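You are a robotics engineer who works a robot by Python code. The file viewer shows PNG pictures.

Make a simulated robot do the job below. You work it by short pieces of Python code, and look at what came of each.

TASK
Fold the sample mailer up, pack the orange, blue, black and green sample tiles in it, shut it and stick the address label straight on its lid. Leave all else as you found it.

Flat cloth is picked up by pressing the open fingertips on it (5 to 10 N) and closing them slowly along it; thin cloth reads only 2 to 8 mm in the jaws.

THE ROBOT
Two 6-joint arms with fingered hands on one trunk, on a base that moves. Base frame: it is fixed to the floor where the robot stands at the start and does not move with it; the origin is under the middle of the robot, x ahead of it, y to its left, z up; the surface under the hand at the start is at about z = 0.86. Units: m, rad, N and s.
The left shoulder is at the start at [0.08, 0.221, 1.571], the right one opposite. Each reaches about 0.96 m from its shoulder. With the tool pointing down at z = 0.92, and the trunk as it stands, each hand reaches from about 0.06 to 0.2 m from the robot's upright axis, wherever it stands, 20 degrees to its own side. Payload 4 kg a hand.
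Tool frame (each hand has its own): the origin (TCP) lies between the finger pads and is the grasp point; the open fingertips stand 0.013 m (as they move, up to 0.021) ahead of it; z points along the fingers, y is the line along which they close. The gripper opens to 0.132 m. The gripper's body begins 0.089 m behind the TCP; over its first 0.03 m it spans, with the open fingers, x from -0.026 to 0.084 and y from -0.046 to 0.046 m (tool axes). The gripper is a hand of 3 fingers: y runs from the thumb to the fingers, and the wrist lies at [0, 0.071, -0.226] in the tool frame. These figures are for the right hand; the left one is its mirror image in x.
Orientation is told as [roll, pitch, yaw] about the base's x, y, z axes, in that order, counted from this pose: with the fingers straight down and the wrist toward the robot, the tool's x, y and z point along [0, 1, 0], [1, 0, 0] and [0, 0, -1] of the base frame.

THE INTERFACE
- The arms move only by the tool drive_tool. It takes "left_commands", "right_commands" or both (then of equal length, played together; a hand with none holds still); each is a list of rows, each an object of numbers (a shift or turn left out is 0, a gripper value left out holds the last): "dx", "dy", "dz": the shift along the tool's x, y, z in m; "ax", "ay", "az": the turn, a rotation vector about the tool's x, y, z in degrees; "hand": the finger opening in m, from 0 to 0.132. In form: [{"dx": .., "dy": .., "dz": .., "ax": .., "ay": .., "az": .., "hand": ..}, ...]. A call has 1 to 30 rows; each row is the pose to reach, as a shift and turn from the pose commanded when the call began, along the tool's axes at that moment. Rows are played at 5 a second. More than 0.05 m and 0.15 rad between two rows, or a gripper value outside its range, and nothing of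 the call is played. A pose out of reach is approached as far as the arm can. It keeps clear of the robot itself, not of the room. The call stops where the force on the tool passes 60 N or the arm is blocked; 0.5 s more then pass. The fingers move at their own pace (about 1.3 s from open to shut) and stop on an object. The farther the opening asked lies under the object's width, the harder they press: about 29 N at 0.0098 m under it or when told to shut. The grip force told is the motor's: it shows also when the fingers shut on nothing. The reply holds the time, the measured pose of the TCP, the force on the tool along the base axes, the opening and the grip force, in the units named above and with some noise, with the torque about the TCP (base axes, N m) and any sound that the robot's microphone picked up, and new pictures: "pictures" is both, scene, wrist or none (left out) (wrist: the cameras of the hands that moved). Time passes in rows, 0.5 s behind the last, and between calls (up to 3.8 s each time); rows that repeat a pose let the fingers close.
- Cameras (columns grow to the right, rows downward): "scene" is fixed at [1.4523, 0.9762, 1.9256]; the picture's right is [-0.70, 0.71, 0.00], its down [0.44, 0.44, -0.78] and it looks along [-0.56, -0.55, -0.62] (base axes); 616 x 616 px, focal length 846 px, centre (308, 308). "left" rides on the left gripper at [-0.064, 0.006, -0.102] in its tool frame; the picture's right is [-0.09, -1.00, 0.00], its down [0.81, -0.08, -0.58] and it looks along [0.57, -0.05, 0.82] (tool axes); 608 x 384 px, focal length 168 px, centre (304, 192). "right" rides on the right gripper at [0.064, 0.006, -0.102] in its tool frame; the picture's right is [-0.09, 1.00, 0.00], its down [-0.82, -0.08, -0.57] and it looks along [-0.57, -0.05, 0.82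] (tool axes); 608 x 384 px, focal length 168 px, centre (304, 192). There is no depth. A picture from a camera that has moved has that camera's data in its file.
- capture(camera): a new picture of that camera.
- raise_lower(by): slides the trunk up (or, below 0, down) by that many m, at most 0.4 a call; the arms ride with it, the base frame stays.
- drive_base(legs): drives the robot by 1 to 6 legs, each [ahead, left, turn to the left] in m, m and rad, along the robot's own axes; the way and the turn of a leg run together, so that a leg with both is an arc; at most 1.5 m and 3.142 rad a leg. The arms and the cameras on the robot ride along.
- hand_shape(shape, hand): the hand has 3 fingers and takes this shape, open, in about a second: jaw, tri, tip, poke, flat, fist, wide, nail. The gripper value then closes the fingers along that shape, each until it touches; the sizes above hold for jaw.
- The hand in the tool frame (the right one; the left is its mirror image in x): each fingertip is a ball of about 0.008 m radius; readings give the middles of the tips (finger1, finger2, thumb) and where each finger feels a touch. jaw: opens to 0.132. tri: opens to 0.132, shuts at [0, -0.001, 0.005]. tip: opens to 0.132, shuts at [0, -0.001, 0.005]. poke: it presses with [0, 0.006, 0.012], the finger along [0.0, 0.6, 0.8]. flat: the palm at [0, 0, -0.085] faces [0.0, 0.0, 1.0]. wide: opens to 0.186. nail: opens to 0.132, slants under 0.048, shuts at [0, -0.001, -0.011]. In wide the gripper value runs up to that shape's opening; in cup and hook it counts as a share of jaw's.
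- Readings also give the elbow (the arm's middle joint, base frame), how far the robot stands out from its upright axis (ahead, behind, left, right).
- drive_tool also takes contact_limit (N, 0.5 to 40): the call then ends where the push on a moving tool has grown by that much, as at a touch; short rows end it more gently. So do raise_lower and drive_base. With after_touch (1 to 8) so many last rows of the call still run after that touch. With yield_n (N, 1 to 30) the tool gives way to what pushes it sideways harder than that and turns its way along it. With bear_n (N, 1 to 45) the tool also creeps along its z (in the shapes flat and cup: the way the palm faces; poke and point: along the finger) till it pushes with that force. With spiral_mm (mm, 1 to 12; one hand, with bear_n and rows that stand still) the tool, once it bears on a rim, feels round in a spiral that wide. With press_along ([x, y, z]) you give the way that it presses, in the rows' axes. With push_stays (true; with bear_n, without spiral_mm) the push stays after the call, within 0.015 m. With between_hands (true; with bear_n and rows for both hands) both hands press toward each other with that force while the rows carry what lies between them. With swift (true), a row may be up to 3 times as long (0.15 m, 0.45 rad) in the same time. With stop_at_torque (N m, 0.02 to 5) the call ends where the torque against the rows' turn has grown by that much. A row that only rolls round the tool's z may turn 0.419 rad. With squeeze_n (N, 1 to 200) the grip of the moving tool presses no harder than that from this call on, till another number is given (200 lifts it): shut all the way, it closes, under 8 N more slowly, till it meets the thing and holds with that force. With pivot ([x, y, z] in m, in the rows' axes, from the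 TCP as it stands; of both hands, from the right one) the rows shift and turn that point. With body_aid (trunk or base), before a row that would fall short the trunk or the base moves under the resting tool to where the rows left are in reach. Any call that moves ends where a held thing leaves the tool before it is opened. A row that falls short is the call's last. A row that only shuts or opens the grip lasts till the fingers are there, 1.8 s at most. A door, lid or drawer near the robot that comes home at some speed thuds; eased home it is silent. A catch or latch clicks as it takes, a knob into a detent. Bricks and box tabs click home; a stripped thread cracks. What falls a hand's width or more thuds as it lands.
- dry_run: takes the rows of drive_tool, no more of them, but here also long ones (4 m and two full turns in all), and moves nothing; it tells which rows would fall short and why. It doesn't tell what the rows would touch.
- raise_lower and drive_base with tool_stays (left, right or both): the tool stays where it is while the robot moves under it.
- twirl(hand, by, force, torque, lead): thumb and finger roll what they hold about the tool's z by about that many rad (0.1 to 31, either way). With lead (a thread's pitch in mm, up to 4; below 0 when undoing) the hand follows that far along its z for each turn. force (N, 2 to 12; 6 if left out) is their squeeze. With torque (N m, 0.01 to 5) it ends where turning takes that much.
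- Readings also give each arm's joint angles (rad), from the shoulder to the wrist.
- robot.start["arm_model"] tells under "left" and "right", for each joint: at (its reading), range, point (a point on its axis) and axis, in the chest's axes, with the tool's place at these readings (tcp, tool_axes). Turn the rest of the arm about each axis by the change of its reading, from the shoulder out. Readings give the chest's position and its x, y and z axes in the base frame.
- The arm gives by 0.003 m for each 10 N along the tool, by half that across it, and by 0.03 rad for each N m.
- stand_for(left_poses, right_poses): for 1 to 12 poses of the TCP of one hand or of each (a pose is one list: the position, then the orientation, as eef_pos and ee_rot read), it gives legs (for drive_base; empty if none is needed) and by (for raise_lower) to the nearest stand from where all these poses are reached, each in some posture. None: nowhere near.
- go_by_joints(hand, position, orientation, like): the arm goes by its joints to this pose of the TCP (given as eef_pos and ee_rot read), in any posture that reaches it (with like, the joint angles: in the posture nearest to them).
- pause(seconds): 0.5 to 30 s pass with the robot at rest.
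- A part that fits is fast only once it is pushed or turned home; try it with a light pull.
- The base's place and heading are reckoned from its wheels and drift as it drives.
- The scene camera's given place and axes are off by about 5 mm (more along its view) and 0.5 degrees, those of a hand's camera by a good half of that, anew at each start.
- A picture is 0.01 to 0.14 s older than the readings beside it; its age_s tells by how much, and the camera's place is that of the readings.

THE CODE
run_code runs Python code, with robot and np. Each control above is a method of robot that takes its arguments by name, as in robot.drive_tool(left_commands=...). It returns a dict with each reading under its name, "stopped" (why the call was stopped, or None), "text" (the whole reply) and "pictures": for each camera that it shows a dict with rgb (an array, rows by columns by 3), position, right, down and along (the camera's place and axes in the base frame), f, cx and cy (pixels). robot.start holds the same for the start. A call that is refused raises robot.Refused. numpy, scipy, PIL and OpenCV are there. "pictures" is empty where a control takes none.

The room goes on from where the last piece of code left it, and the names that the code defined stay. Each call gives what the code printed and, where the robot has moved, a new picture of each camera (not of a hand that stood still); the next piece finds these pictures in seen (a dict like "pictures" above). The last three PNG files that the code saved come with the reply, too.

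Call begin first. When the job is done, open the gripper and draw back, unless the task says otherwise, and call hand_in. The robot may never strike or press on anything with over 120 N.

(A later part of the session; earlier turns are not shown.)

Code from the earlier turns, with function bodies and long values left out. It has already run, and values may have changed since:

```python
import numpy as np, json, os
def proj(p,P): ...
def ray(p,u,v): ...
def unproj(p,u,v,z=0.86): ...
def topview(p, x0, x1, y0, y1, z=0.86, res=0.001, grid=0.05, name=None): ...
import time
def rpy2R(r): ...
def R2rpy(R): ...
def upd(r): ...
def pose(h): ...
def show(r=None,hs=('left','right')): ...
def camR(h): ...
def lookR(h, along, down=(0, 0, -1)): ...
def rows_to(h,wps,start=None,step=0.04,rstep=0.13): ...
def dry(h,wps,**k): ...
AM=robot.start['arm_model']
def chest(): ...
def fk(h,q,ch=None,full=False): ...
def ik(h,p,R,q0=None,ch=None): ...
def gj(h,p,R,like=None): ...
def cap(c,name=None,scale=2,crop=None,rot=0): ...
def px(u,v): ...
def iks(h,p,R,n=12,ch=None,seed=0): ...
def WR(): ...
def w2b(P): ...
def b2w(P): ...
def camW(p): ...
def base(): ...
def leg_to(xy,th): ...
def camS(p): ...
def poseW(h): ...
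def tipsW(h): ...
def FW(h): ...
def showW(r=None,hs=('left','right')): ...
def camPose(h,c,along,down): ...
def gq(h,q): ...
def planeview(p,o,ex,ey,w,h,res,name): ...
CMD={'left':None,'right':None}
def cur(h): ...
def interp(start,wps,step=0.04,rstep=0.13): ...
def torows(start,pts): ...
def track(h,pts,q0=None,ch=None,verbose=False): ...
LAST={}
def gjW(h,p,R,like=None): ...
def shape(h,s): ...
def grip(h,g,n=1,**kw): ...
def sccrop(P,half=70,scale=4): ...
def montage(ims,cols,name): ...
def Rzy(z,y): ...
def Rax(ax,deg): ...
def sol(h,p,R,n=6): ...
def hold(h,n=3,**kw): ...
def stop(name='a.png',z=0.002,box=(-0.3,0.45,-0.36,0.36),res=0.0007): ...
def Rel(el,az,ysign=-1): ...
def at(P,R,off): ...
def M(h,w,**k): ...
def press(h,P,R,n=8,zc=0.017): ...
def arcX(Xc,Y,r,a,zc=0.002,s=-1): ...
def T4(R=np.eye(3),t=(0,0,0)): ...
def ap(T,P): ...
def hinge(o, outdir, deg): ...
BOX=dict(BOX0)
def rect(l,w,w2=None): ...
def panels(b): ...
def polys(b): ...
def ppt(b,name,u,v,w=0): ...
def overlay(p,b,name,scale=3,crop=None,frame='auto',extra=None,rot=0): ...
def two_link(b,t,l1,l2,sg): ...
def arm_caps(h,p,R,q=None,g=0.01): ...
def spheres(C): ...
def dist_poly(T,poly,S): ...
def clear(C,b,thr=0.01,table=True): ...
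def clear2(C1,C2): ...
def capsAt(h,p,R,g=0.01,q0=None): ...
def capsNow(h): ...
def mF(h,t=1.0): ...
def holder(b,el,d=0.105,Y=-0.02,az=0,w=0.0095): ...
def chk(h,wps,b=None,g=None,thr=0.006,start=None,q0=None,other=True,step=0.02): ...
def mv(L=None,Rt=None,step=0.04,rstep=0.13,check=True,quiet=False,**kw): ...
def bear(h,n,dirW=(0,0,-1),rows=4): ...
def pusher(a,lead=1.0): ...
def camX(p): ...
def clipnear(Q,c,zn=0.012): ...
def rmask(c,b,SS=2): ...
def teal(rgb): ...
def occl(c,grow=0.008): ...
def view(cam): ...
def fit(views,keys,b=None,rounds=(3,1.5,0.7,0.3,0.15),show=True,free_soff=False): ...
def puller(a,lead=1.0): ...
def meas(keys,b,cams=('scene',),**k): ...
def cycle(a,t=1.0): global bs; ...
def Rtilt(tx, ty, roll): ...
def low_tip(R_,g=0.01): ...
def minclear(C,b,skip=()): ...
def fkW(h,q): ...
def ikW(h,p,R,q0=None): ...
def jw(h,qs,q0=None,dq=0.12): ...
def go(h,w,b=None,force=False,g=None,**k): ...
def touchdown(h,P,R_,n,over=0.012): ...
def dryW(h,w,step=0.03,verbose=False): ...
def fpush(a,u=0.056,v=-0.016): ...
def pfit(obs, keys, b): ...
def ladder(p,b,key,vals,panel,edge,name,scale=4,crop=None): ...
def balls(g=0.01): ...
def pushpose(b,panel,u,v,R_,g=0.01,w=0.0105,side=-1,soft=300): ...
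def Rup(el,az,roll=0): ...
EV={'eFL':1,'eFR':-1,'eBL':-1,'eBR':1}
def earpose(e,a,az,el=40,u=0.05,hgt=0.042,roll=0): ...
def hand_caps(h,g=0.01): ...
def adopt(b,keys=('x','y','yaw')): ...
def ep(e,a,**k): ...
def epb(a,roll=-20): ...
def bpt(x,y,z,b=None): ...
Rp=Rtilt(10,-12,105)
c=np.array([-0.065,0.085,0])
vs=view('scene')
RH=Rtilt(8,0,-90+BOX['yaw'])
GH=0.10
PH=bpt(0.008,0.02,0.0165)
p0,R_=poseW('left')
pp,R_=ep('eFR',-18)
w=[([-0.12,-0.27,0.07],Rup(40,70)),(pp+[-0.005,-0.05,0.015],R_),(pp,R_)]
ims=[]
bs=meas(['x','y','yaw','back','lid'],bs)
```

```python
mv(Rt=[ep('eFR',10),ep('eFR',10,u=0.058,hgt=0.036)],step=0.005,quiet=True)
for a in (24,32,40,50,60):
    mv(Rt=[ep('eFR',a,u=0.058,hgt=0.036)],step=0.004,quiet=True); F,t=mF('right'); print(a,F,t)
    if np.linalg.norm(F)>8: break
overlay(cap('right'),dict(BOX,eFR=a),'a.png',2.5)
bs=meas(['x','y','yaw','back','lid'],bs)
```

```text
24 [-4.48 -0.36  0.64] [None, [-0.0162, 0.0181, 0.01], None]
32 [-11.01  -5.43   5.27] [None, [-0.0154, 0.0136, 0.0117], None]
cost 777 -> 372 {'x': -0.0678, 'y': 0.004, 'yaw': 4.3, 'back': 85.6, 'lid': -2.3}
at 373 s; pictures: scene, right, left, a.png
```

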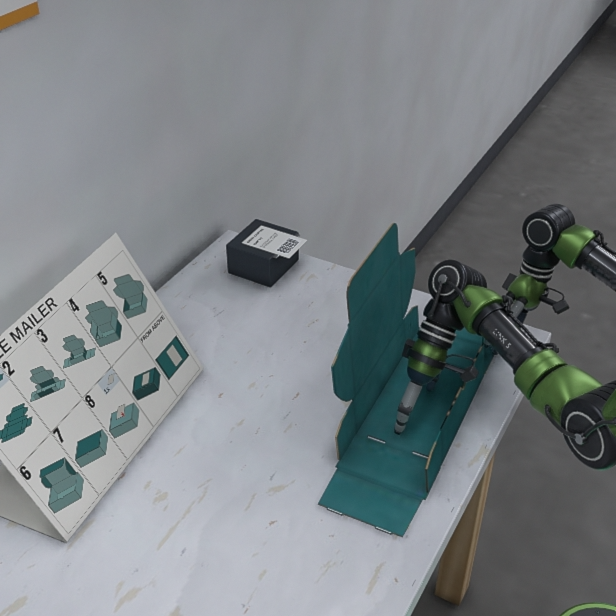

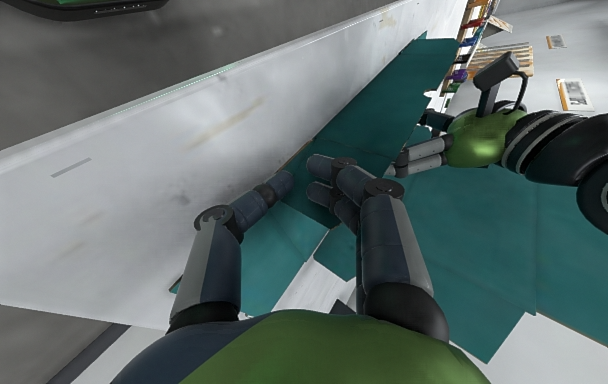

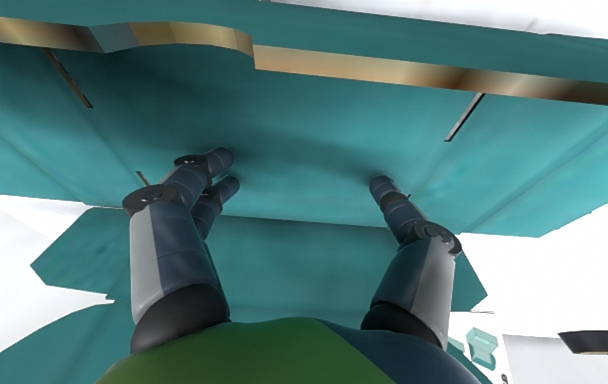

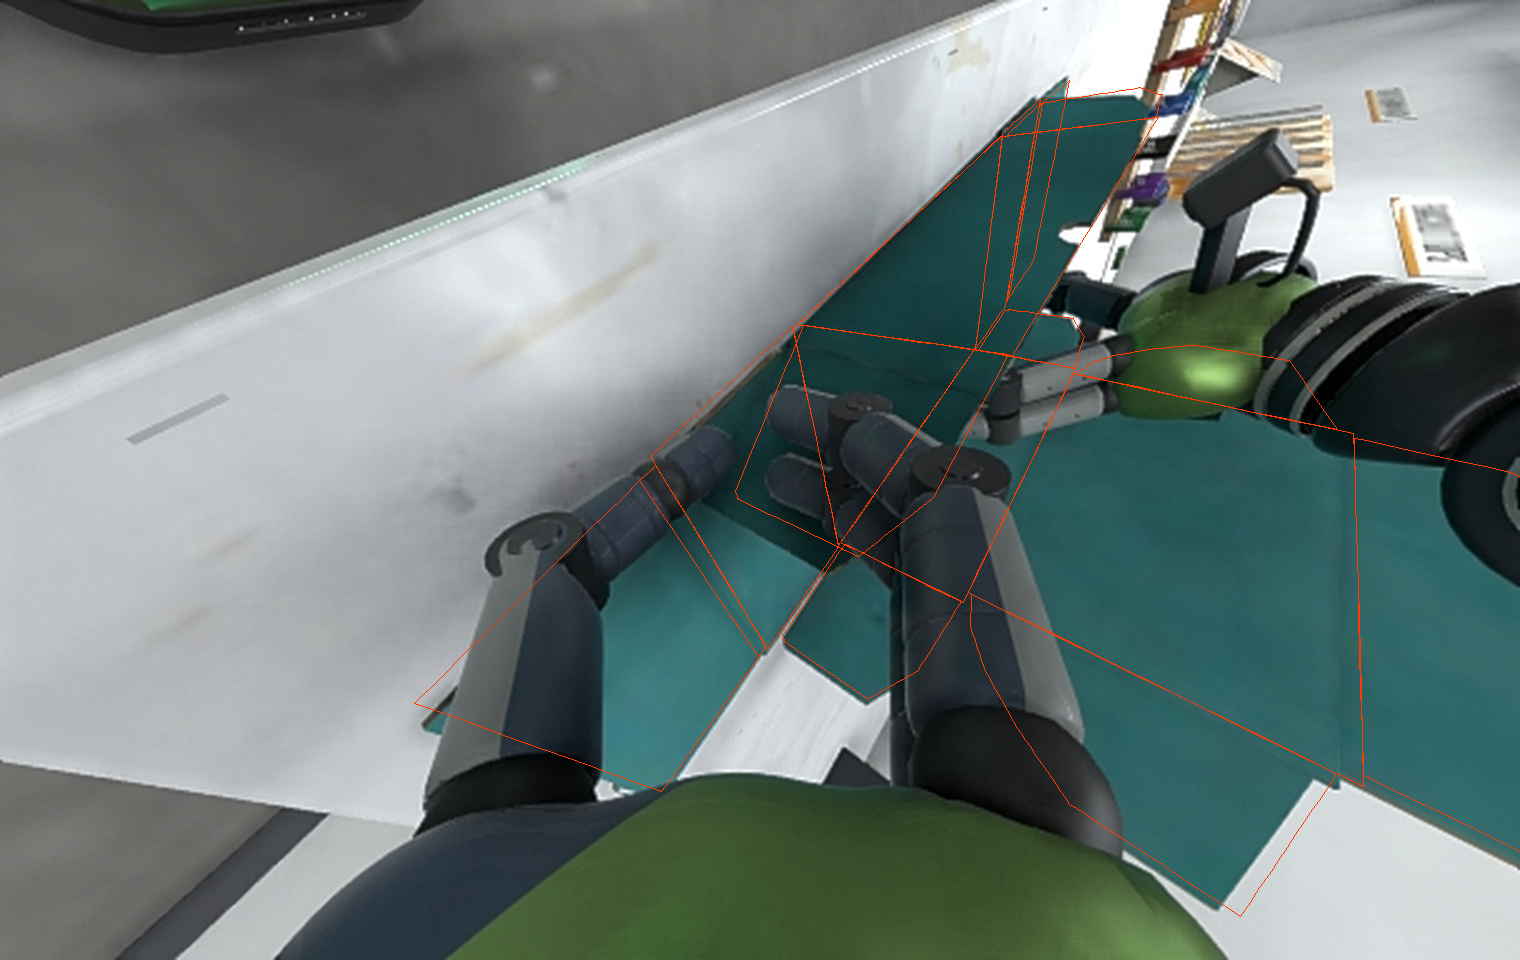

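```python
mv(Rt=[ep('eFR',15,u=0.058,hgt=0.037),ep('eFR',-15,u=0.058,hgt=0.04)],step=0.006,quiet=True)
bs=meas(['x','y','yaw','back','lid'],bs); adopt(bs)
ladder(cap('scene'),bs,'front',(85,90,95,100),'front',[(0.077,-0.1155),(0.077,0.03)],'b.png',8,(400,380,520,510))
def thumb_at(P,R_,g): return np.array(P)-R_@np.array([0,-g/2-0.009,0.004]),R_
def earthumb(e,a,R_,g,u=0.056,hgt=0.0165,w=0.0105):
    return thumb_at(ppt(dict(BOX,**{e:a}),e,u,EV[e]*hgt,-w),R_,g)
def score_pose(h,pp,R_,g,b,skipname='ttip'):
    C=[c for c in arm_caps(h,pp,R_,None,g)]
    C2=[]
    for n,a_,b_,r in C:
        if n=='ttip': C2.append((n,a_,a_,r))
        else: C2.append((n,a_,b_,r))
    return minclear(C2,b)
def search_ear(h,e,n=1500,seed=0,Cother=None):
    rng=np.random.default_rng(seed); sg=1 if h=='right' else -1; out=[]
    for i in range(n):
        g=rng.choice([0.03,0.05,0.07])
        v0=np.array([rng.uniform(35,70),sg*rng.uniform(30,125),rng.uniform(-120,120)]); v1=v0+np.array([rng.uniform(-15,15),rng.uniform(-45,45),rng.uniform(-45,45)])
        m=(9,)
        for a in (0,120,40,80):
            v=v0+(v1-v0)*a/120; R_=Rup(v[0],v[1]+BOX['yaw'],v[2]); pp,_=earthumb(e,a,R_,g)
            m=min(m,score_pose(h,pp,R_,g,dict(BOX,**{e:a})))
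            if m[0]<0.005: break
        if m[0]>=0.005: out.append((m,g,v0,v1))
    out.sort(key=lambda o:-o[0][0]); return out
def margin(h,q):
    rg=np.array(AM[h]['range']); return min(min(q[i]-rg[i,0],rg[i,1]-q[i]) for i in (0,1,4,5,6)), q[3]
def rank(h,e,out,top=30):
    Co=capsNow('left' if h=='right' else 'right'); res=[]
    for m,g,v0,v1 in out[:top]:
        q=[0.2,0.2,0,1.5,0.2,-1.6,np.clip(-1.5*(1 if h=='right' else -1)+np.radians(v0[2]),-2.8,2.8)]; ok=True; mg=9; co=9; qs=[]
        for a in (0,60,120):
            v=v0+(v1-v0)*a/120; R_=Rup(v[0],v[1]+BOX['yaw'],v[2]); pp,_=earthumb(e,a,R_,g)
            C,q,er=capsAt(h,pp,R_,g,q); qs.append(q.round(2))
            if er>1e-3 or q[3]<0.45: ok=False; break
            mg=min(mg,margin(h,q)[0]); co=min(co,clear2(C,Co)[2],minclear(C[-5:],BOX)[0])
        if ok: res.append((m,g,v0.round(),v1.round(),round(mg,2),co,qs[0],qs[-1])); print(res[-1])
    return res
t=time.time(); o=search_ear('right','eFR'); print(len(o),time.time()-t); rF=rank('right','eFR',o)
```

```text
cost 367 -> 367 {'x': -0.0678, 'y': 0.004, 'yaw': 4.3, 'back': 85.6, 'lid': -2.3}
76 5.5937910079956055
((0.01, 'eFR', 'tmid'), np.float64(0.07), array([46., 30.,  4.]), array([ 42.,  65., -11.]), np.float64(0.13), 0.005, array([ 0.04, -0.09,  0.  ,  1.99,  0.08, -1.88, -0.54]), array([-0.09,  0.08,  0.  ,  1.78,  0.07, -1.69, -1.22]))
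((0.01, 'base', 'tmid'), np.float64(0.07), array([40., 43., 38.]), array([31., 68., -1.]), np.float64(0.0), 0.022, array([ 0.26,  0.  ,  0.  ,  1.81,  0.48, -2.01, -0.42]), array([ 0.04,  0.1 ,  0.  ,  1.7 ,  0.32, -1.69, -1.23]))
((0.01, 'eFR', 'tmid'), np.float64(0.07), array([44., 58., 15.]), array([34., 86.,  4.]), np.float64(0.01), 0.02, array([ 0.14,  0.03,  0.  ,  1.85,  0.18, -2.  , -0.94]), array([ 0.02,  0.23,  0.  ,  1.54,  0.28, -1.82, -1.47]))
((0.008, 'base', 'tmid'), np.float64(0.05), array([41., 47., 16.]), array([ 34.,  59., -13.]), np.float64(0.09), 0.019, array([ 0.18, -0.04,  0.  ,  1.9 ,  0.26, -1.92, -0.77]), array([-0.02, -0.01,  0.  ,  1.81,  0.18, -1.54, -1.19]))
((0.008, 'eFR', 'tmid'), np.float64(0.07), array([41., 63., 11.]), array([52., 82.,  3.]), np.float64(0.06), -0.015, array([ 0.16,  0.03,  0.  ,  1.84,  0.2 , -1.95, -1.12]), array([-0.14,  0.24,  0.  ,  1.61, -0.02, -1.9 , -1.31]))
at 375 s; pictures: scene, right, b.png
```

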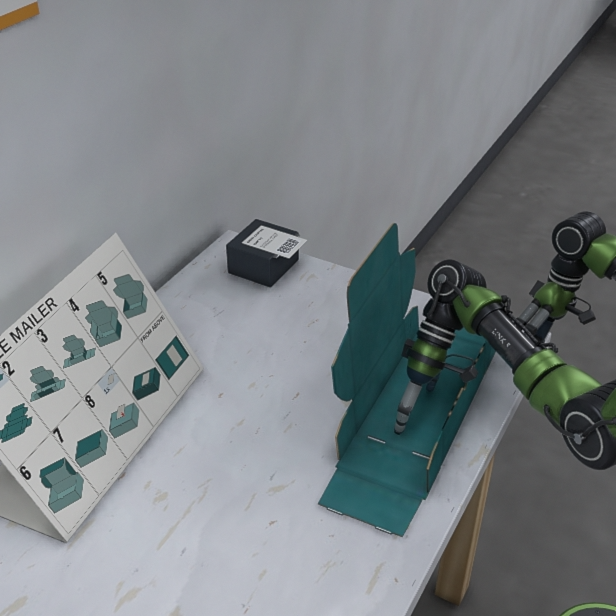

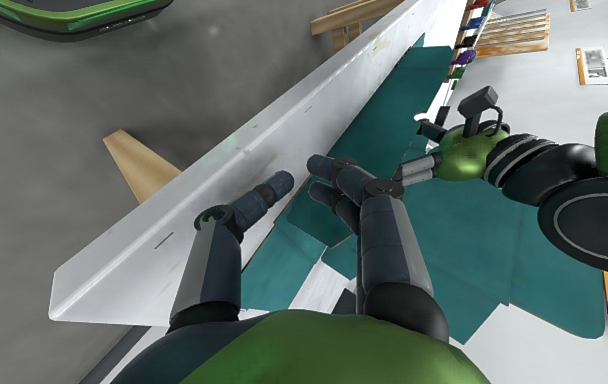

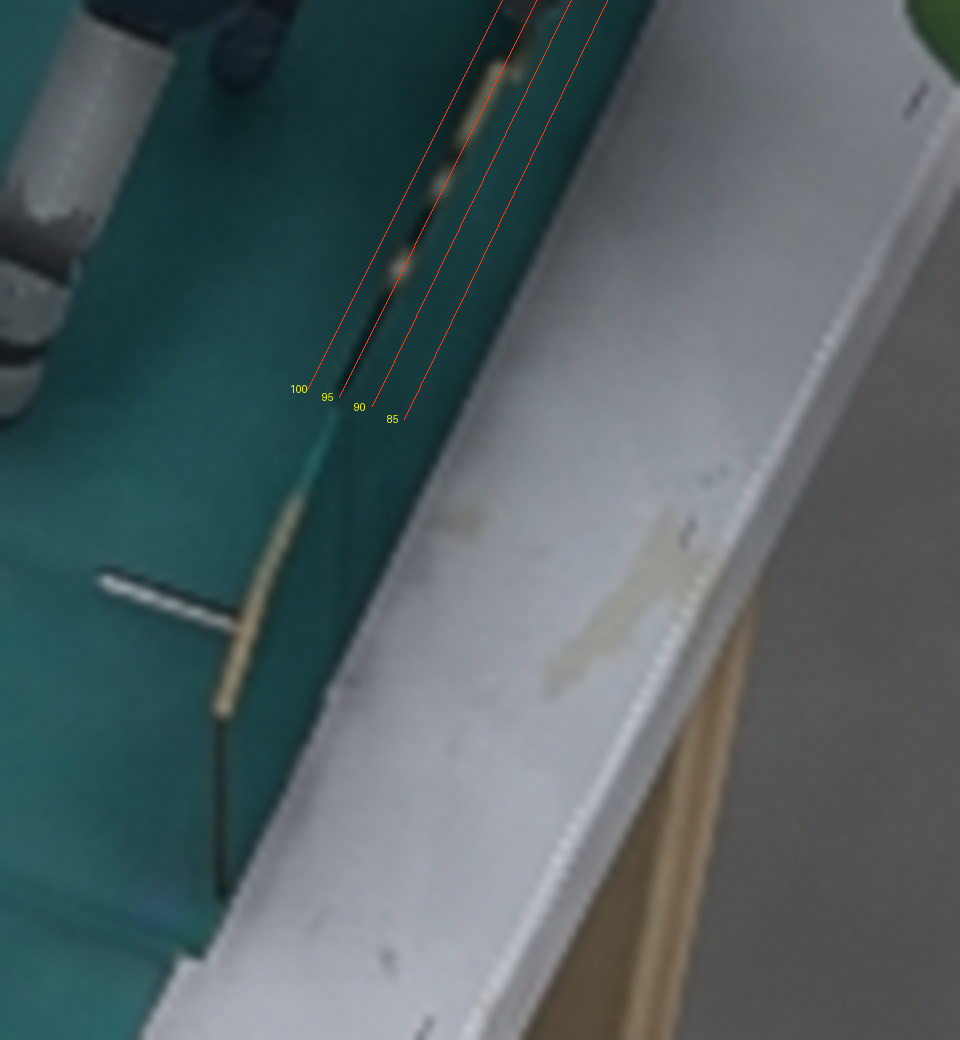

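```python
BOX.update(front=94,eFR=8)
Rq=Rup(55,105+BOX['yaw'])
def fpull(a): return pushpose(dict(BOX,front=a),'front',0.058,0.093,Rq,side=1)
CLh=capsNow('left')
for a in (104,90,76):
    C,q,er=capsAt('right',*fpull(a)); print(a,q.round(2),round(er,4),clear(C,dict(BOX,front=min(a,94)),0.008),clear2(C,CLh))
pp,R_=fpull(108)
p0,_=poseW('right')
w=[(p0+[0,-0.03,0.07],None),(pp+[0.0,-0.06,0.07],Rup(45,95)),(pp+[0,-0.03,0.03],R_),(pp,R_)]
chk('right',w); dryW('right',w)
```

```text
104 [-0.09  0.26  0.    1.62 -0.09 -1.86 -1.83] 0.0 {} ('wrist', 'wrist', 0.01)
90 [-0.09  0.23  0.    1.68 -0.09 -1.88 -1.83] 0.0 {'front': ('ftip', 0.001)} ('wrist', 'wrist', 0.011)
76 [-0.09  0.19  0.    1.73 -0.09 -1.9  -1.83] 0.0 {'front': ('ftip', 0.001)} ('wrist', 'wrist', 0.012)
right ikerr 0.0094 jump 0.08 qend [-0.09  0.27  0.    1.6  -0.09 -1.85 -1.83] hits {} other ('wrist', 'wrist', 0.01)
right hand would fall short: row 3, 4, 5, 6, 7, 8 (row 3: joint 5 at its end (1 is at the shoulder); short by 0.01 m and 0.0 rad; another posture of the arm reaches the last pose; with body_aid the ro
at 375 s; pictures: scene
```

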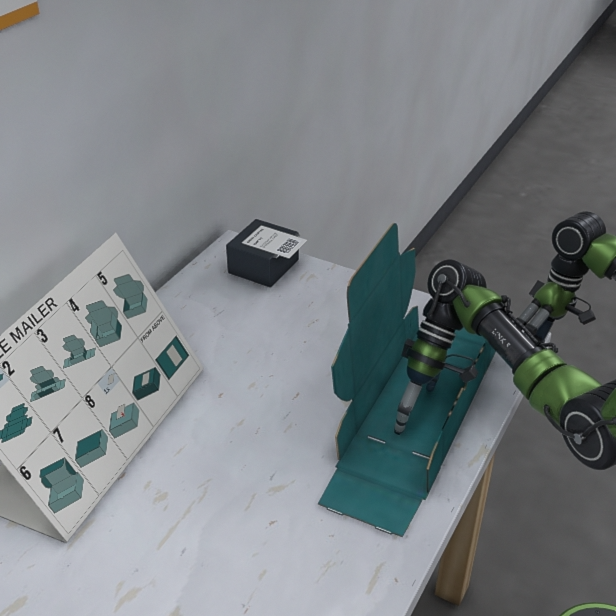

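```python
Rq=Rup(33,102+BOX['yaw'])
for a in (104,90,76):
    C,q,er=capsAt('right',*fpull(a)); print(a,q.round(2),round(er,4),clear(C,dict(BOX,front=min(a,94)),0.008),clear2(C,CLh))
pp,R_=fpull(112)
w=[(p0+[0,-0.055,0.01],Rup(30,75)),(pp+[0.01,-0.125,0.0],Rup(30,95)),(pp+[0.01,-0.05,0.0],R_),(pp,R_)]
ok,q=chk('right',w); ok2=dryW('right',w)
if ok and ok2:
    mv(Rt=w,step=0.03)
    mv(Rt=[fpull(a) for a in (95,85,76)],step=0.005); print(mF('right'))
    ladder(cap('scene'),bs,'front',(70,75,80,85),'front',[(0.077,-0.1155),(0.077,0.03)],'a.png',6,(400,380,520,510))
    mv(Rt=[fpull(a) for a in (90,108)],step=0.006,quiet=True)
    ladder(cap('scene'),bs,'front',(80,85,90,95),'front',[(0.077,-0.1155),(0.077,0.03)],'b.png',6,(400,380,520,510))
```

```text
104 [ 0.07  0.29  0.    1.44  0.29 -1.82 -1.85] 0.0 {} ('ftip', 'fmid', 0.047)
90 [ 0.08  0.25  0.    1.5   0.29 -1.85 -1.85] 0.0 {'front': ('ftip', 0.001), 'eFR': ('fmid', 0.007)} ('ftip', 'fmid', 0.054)
76 [ 0.08  0.21  0.    1.56  0.29 -1.87 -1.84] 0.0 {'front': ('ftip', 0.001)} ('ftip', 'fmid', 0.063)
right ikerr 0.0 jump 0.12 qend [ 0.07  0.31  0.    1.4   0.28 -1.8  -1.86] hits {} other ('ftip', 'fmid', 0.044)
every row is in reach
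{'left_still pressing with': 35, 'left_touch': [[-0.0156, 0.0613, 0.0132], None, [-0.0049, -0.0669, 0.012]]}
right pW [-0.094  -0.0945  0.0432] y [-0.15  0.52  0.84] z [-0.24  0.8  -0.54] F [ 0.2 -0.5  0.7] gap 0.0092 gf 0.1 q [ 0.08  0.29  0.    1.43  0.29 -1.81 -1.86]
{'left_still pressing with': 35, 'left_touch': [[-0.0162, 0.0618, 0.0137], None, [-0.0049, -0.0664, 0.0122]], 'right_touch': [[0.0183, 0.012, 0.0091], None, None]}
right pW [-0.13   -0.096   0.0535] y [-0.15  0.52  0.84] z [-0.24  0.81 -0.54] F [ 1.4  0.7 -0.4] gap 0.01 gf 0.1 q [ 0.08  0.19  0.    1.59  0.29 -1.88 -1.84]
(array([ 1.24, -0.32, -0.24]), [[0.0169, 0.0121, 0.011], None, None])
at 384 s; pictures: scene, right, a.png, b.png
```

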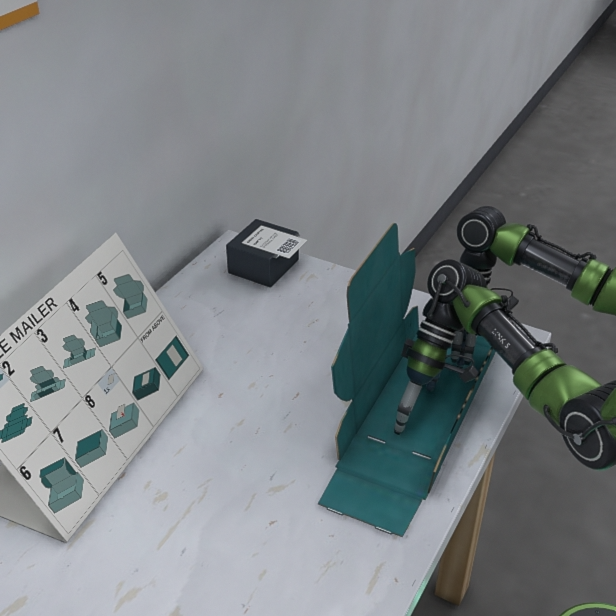

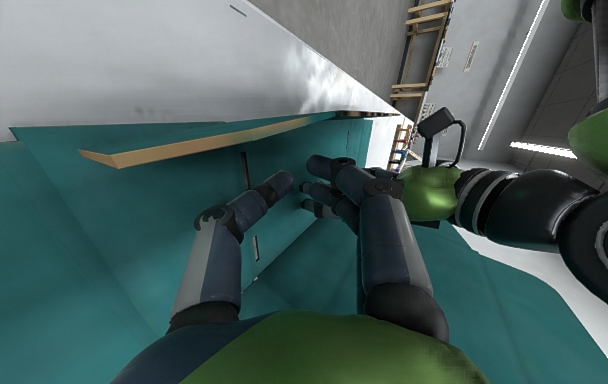

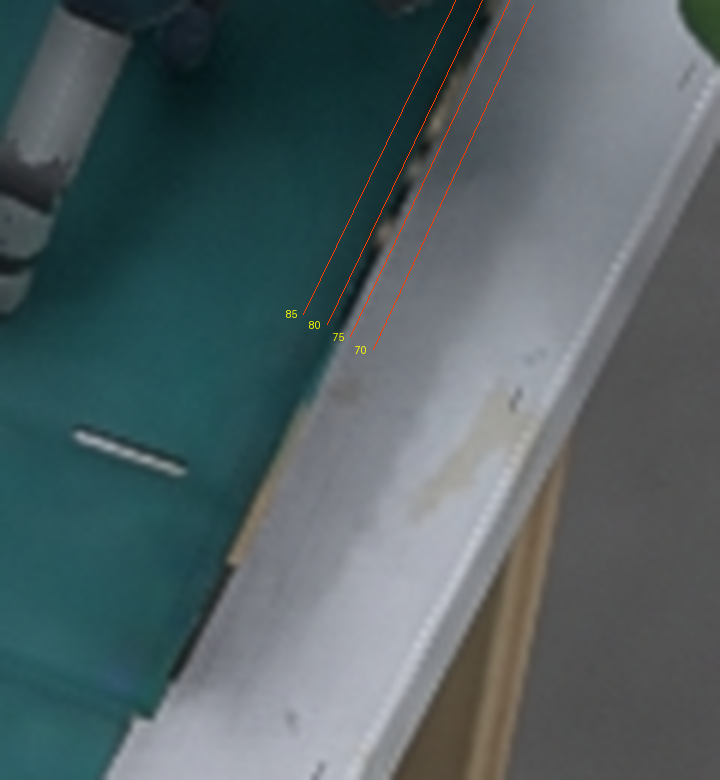

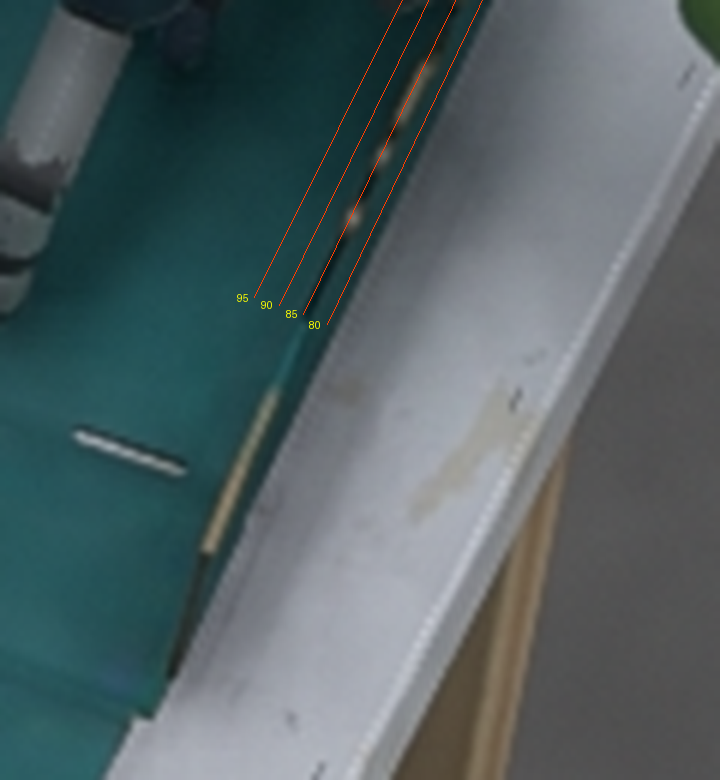

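```python
BOX.update(front=86,eFR=5)
GE=0.07
EO={'eFR':((41,50,10),(32,74,0))}
def et(e,a,**k):
    v0,v1=map(np.array,EO[e]); v=v0+(v1-v0)*np.clip(a,0,120)/120
    return earthumb(e,a,Rup(v[0],v[1]+BOX['yaw'],v[2]),GE,**k)
def evalpath(h,e,angs=(-15,0,30,60,90,120),q=None):
    Co=capsNow('left' if h=='right' else 'right')
    for a in angs:
        pp,R_=et(e,a); C,q,er=capsAt(h,pp,R_,GE,q)
        print(a,q.round(2),round(er,4),score_pose(h,pp,R_,GE,dict(BOX,**{e:max(a,0)})),minclear(C[-5:],BOX),clear2(C,Co))
evalpath('right','eFR')
pp,R_=et('eFR',-18)
p0,R0_=poseW('right')
w=[(p0+[0.01,-0.05,0.0],None),(p0+[0.0,-0.14,0.0],Rup(30,90)),([-0.16,-0.25,0.06],Rup(35,65),GE),(pp+[-0.01,-0.035,0.012],R_),(pp,R_)]
ok,q=chk('right',w); ok2=dryW('right',w)
```

```text
-15 [ 0.15 -0.08  0.    1.96  0.21 -1.89 -0.89] 0.0 (0.01, 'eFR', 'ftip') (0.153, 'eFR', 'wrist') ('ftip', 'fprox', 0.101)
0 [ 0.15 -0.04  0.    1.92  0.21 -1.89 -0.89] 0.0 (0.011, 'eFR', 'tmid') (0.152, 'eFR', 'wrist') ('ftip', 'fmid', 0.099)
30 [ 0.15  0.04  0.    1.83  0.22 -1.86 -1.03] 0.0 (0.015, 'oR', 'tmid') (0.148, 'eFR', 'wrist') ('ftip', 'fprox', 0.09)
60 [ 0.12  0.1   0.    1.75  0.25 -1.82 -1.14] 0.0 (0.016, 'oR', 'tmid') (0.138, 'dustR', 'wrist') ('ftip', 'fprox', 0.072)
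90 [ 0.08  0.13  0.    1.69  0.28 -1.78 -1.23] 0.0 (0.016, 'oR', 'tmid') (0.116, 'dustR', 'wrist') ('ftip', 'fprox', 0.048)
120 [ 0.04  0.13  0.    1.68  0.31 -1.74 -1.32] 0.0 (0.013, 'eFR', 'tmid') (0.106, 'dustR', 'wrist') ('ftip', 'fprox', 0.023)
right ikerr 0.0 jump 0.14 qend [ 0.15 -0.09  0.    1.96  0.21 -1.89 -0.89] hits {'iR': ('ttip', -0.002, '9/19'), 'table': ('ttip', 0.001, '9/19'), 'eFR': ('ftip', 0.005, '18/19')} other ('ftip', 'fmid', 0.06)
every row is in reach
at 384 s; pictures: scene
```

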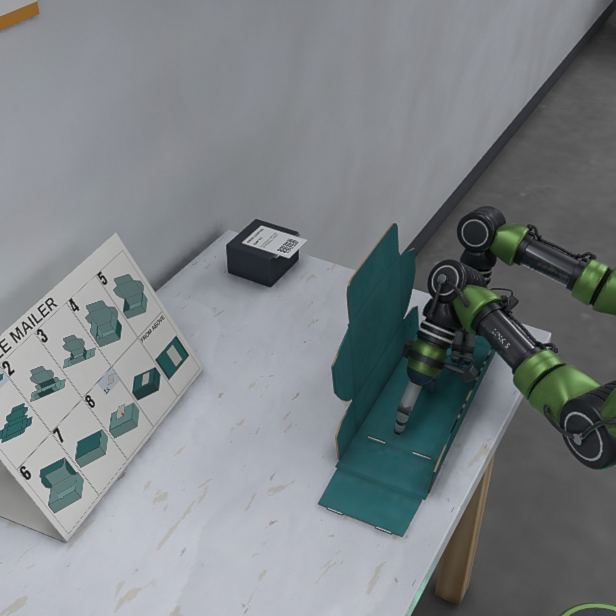

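```python
w=[(p0+[0.01,-0.05,0.0],None),(p0+[0.0,-0.14,0.025],Rup(30,90)),([-0.16,-0.25,0.07],Rup(35,65),GE),(pp+[-0.015,-0.035,0.015],R_),(pp,R_)]
go('right',w,step=0.03)
def earsteps(h,e,angs,lim=7):
    for a in angs:
        M(h,[et(e,a)],step=0.005,quiet=True); F,t=mF(h,0.6); print(a,F,t)
        if np.linalg.norm(F)>lim: print('too hard'); return False
    return True
earsteps('right','eFR',(5,15,24,32,40,50,65))
overlay(cap('right'),dict(BOX,eFR=65),'a.png',2.5)
```

```text
right ikerr 0.0 jump 0.14 qend [ 0.15 -0.09  0.    1.96  0.21 -1.89 -0.89] hits {'eFR': ('ftip', 0.005, '19/20')} other ('ftip', 'fmid', 0.06)
{'left_still pressing with': 35, 'left_touch': [[-0.0163, 0.0611, 0.0138], None, [-0.0053, -0.0668, 0.0117]]}
right pW [-0.1424 -0.1473  0.0511] y [0.52 0.43 0.74] z [ 0.44  0.61 -0.66] F [ 0.2 -0.8  0.6] gap 0.0697 gf 0.0 q [ 0.15 -0.1   0.    1.98  0.2  -1.9  -0.89]
5 [-0.14  0.04  0.02] None
15 [-0.48 -0.03 -0.3 ] [None, None, [-0.0049, -0.039, 0.0074]]
24 [-0.9  -0.05 -0.34] [None, None, [-0.0045, -0.0399, 0.0101]]
32 [-1.39 -0.71  0.1 ] [None, None, [-0.0038, -0.0387, 0.0101]]
40 [-1.02 -0.61 -0.05] [None, None, [-0.0028, -0.0397, 0.0102]]
50 [-1.23 -0.52 -0.15] [None, None, [-0.0008, -0.0387, 0.0114]]
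65 [-0.71 -1.02 -0.4 ] [None, None, [0.0007, -0.0389, 0.0109]]
at 399 s; pictures: scene, right, a.png
```

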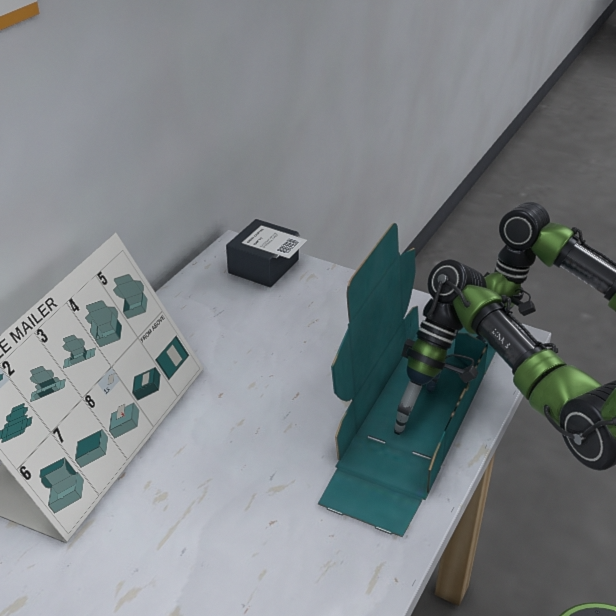

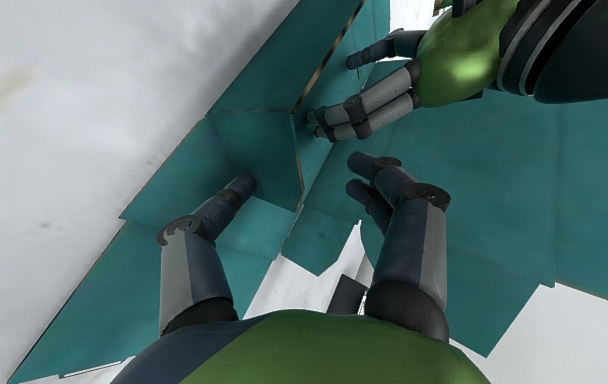

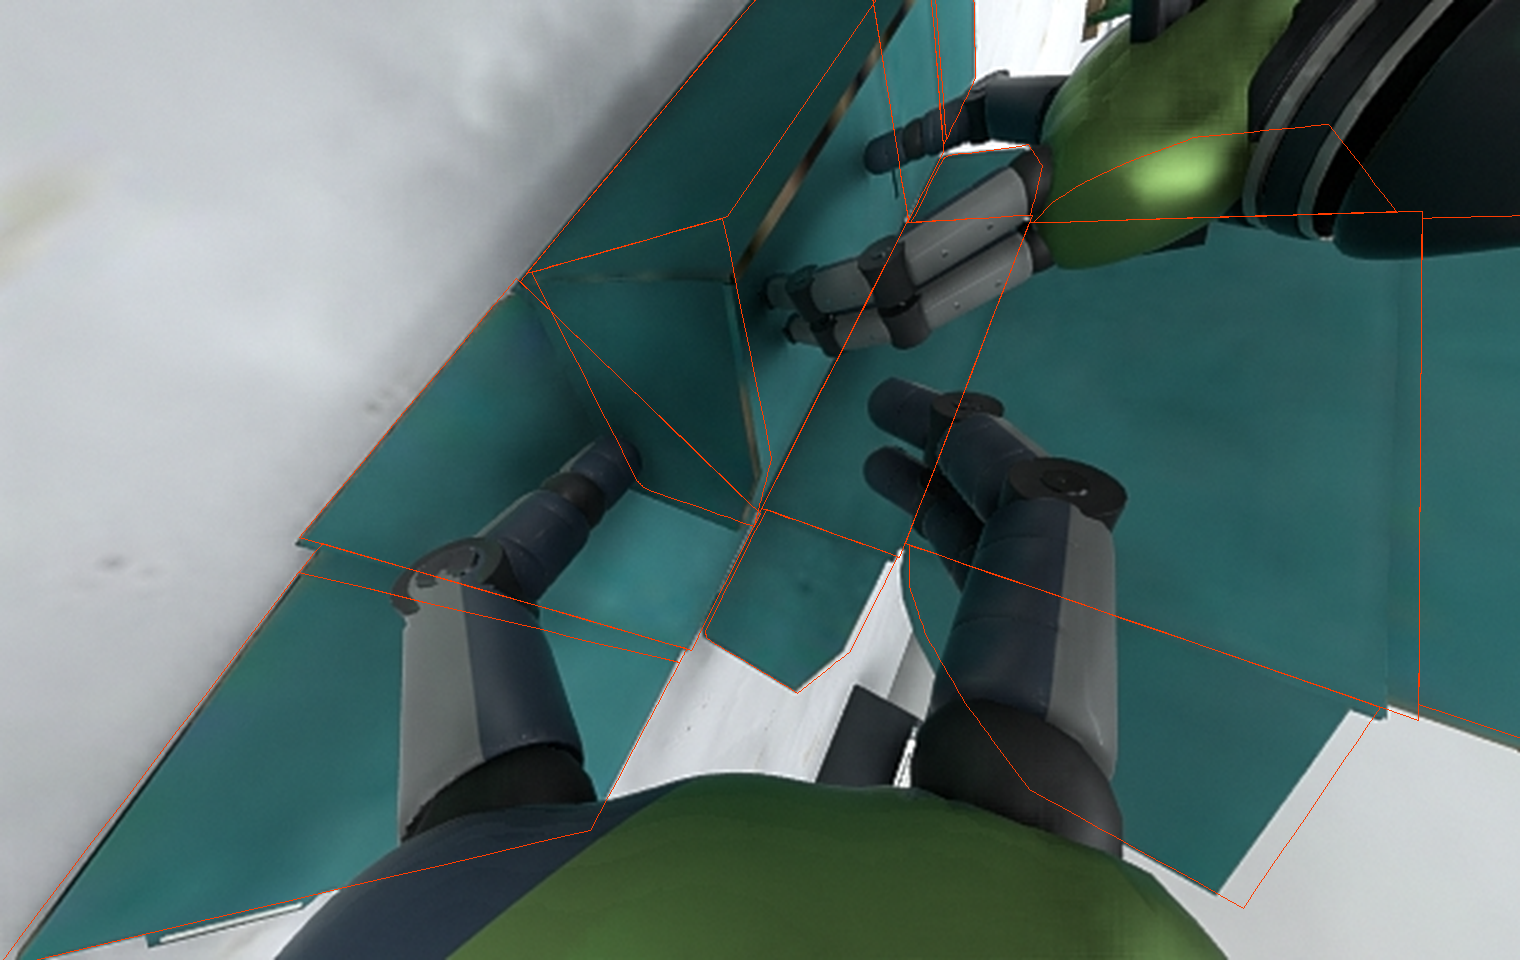

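```python
earsteps('right','eFR',(80,95,108,118))
overlay(cap('right'),dict(BOX,eFR=118),'a.png',2.5)
mv(Rt=[et('eFR',a) for a in (100,80,62)],step=0.008,quiet=True)
p=cap('right')
overlay(p,dict(BOX,eFR=90,front=88),'b.png',5,(180,60,380,260))
overlay(cap('left'),dict(BOX,eFR=90,front=88),'c.png',2.5)
```

```text
80 [-0.4  -1.11 -0.21] [None, None, [0.0023, -0.0395, 0.0108]]
95 [-0.02 -0.95  0.37] [None, None, [0.0043, -0.0395, 0.01]]
108 [ 0.32 -1.18 -0.58] [None, None, [0.0054, -0.0407, 0.0088]]
118 [ 0.88 -0.46 -0.11] [None, None, [0.0056, -0.0409, 0.0094]]
at 409 s; pictures: scene, a.png, b.png, c.png
```

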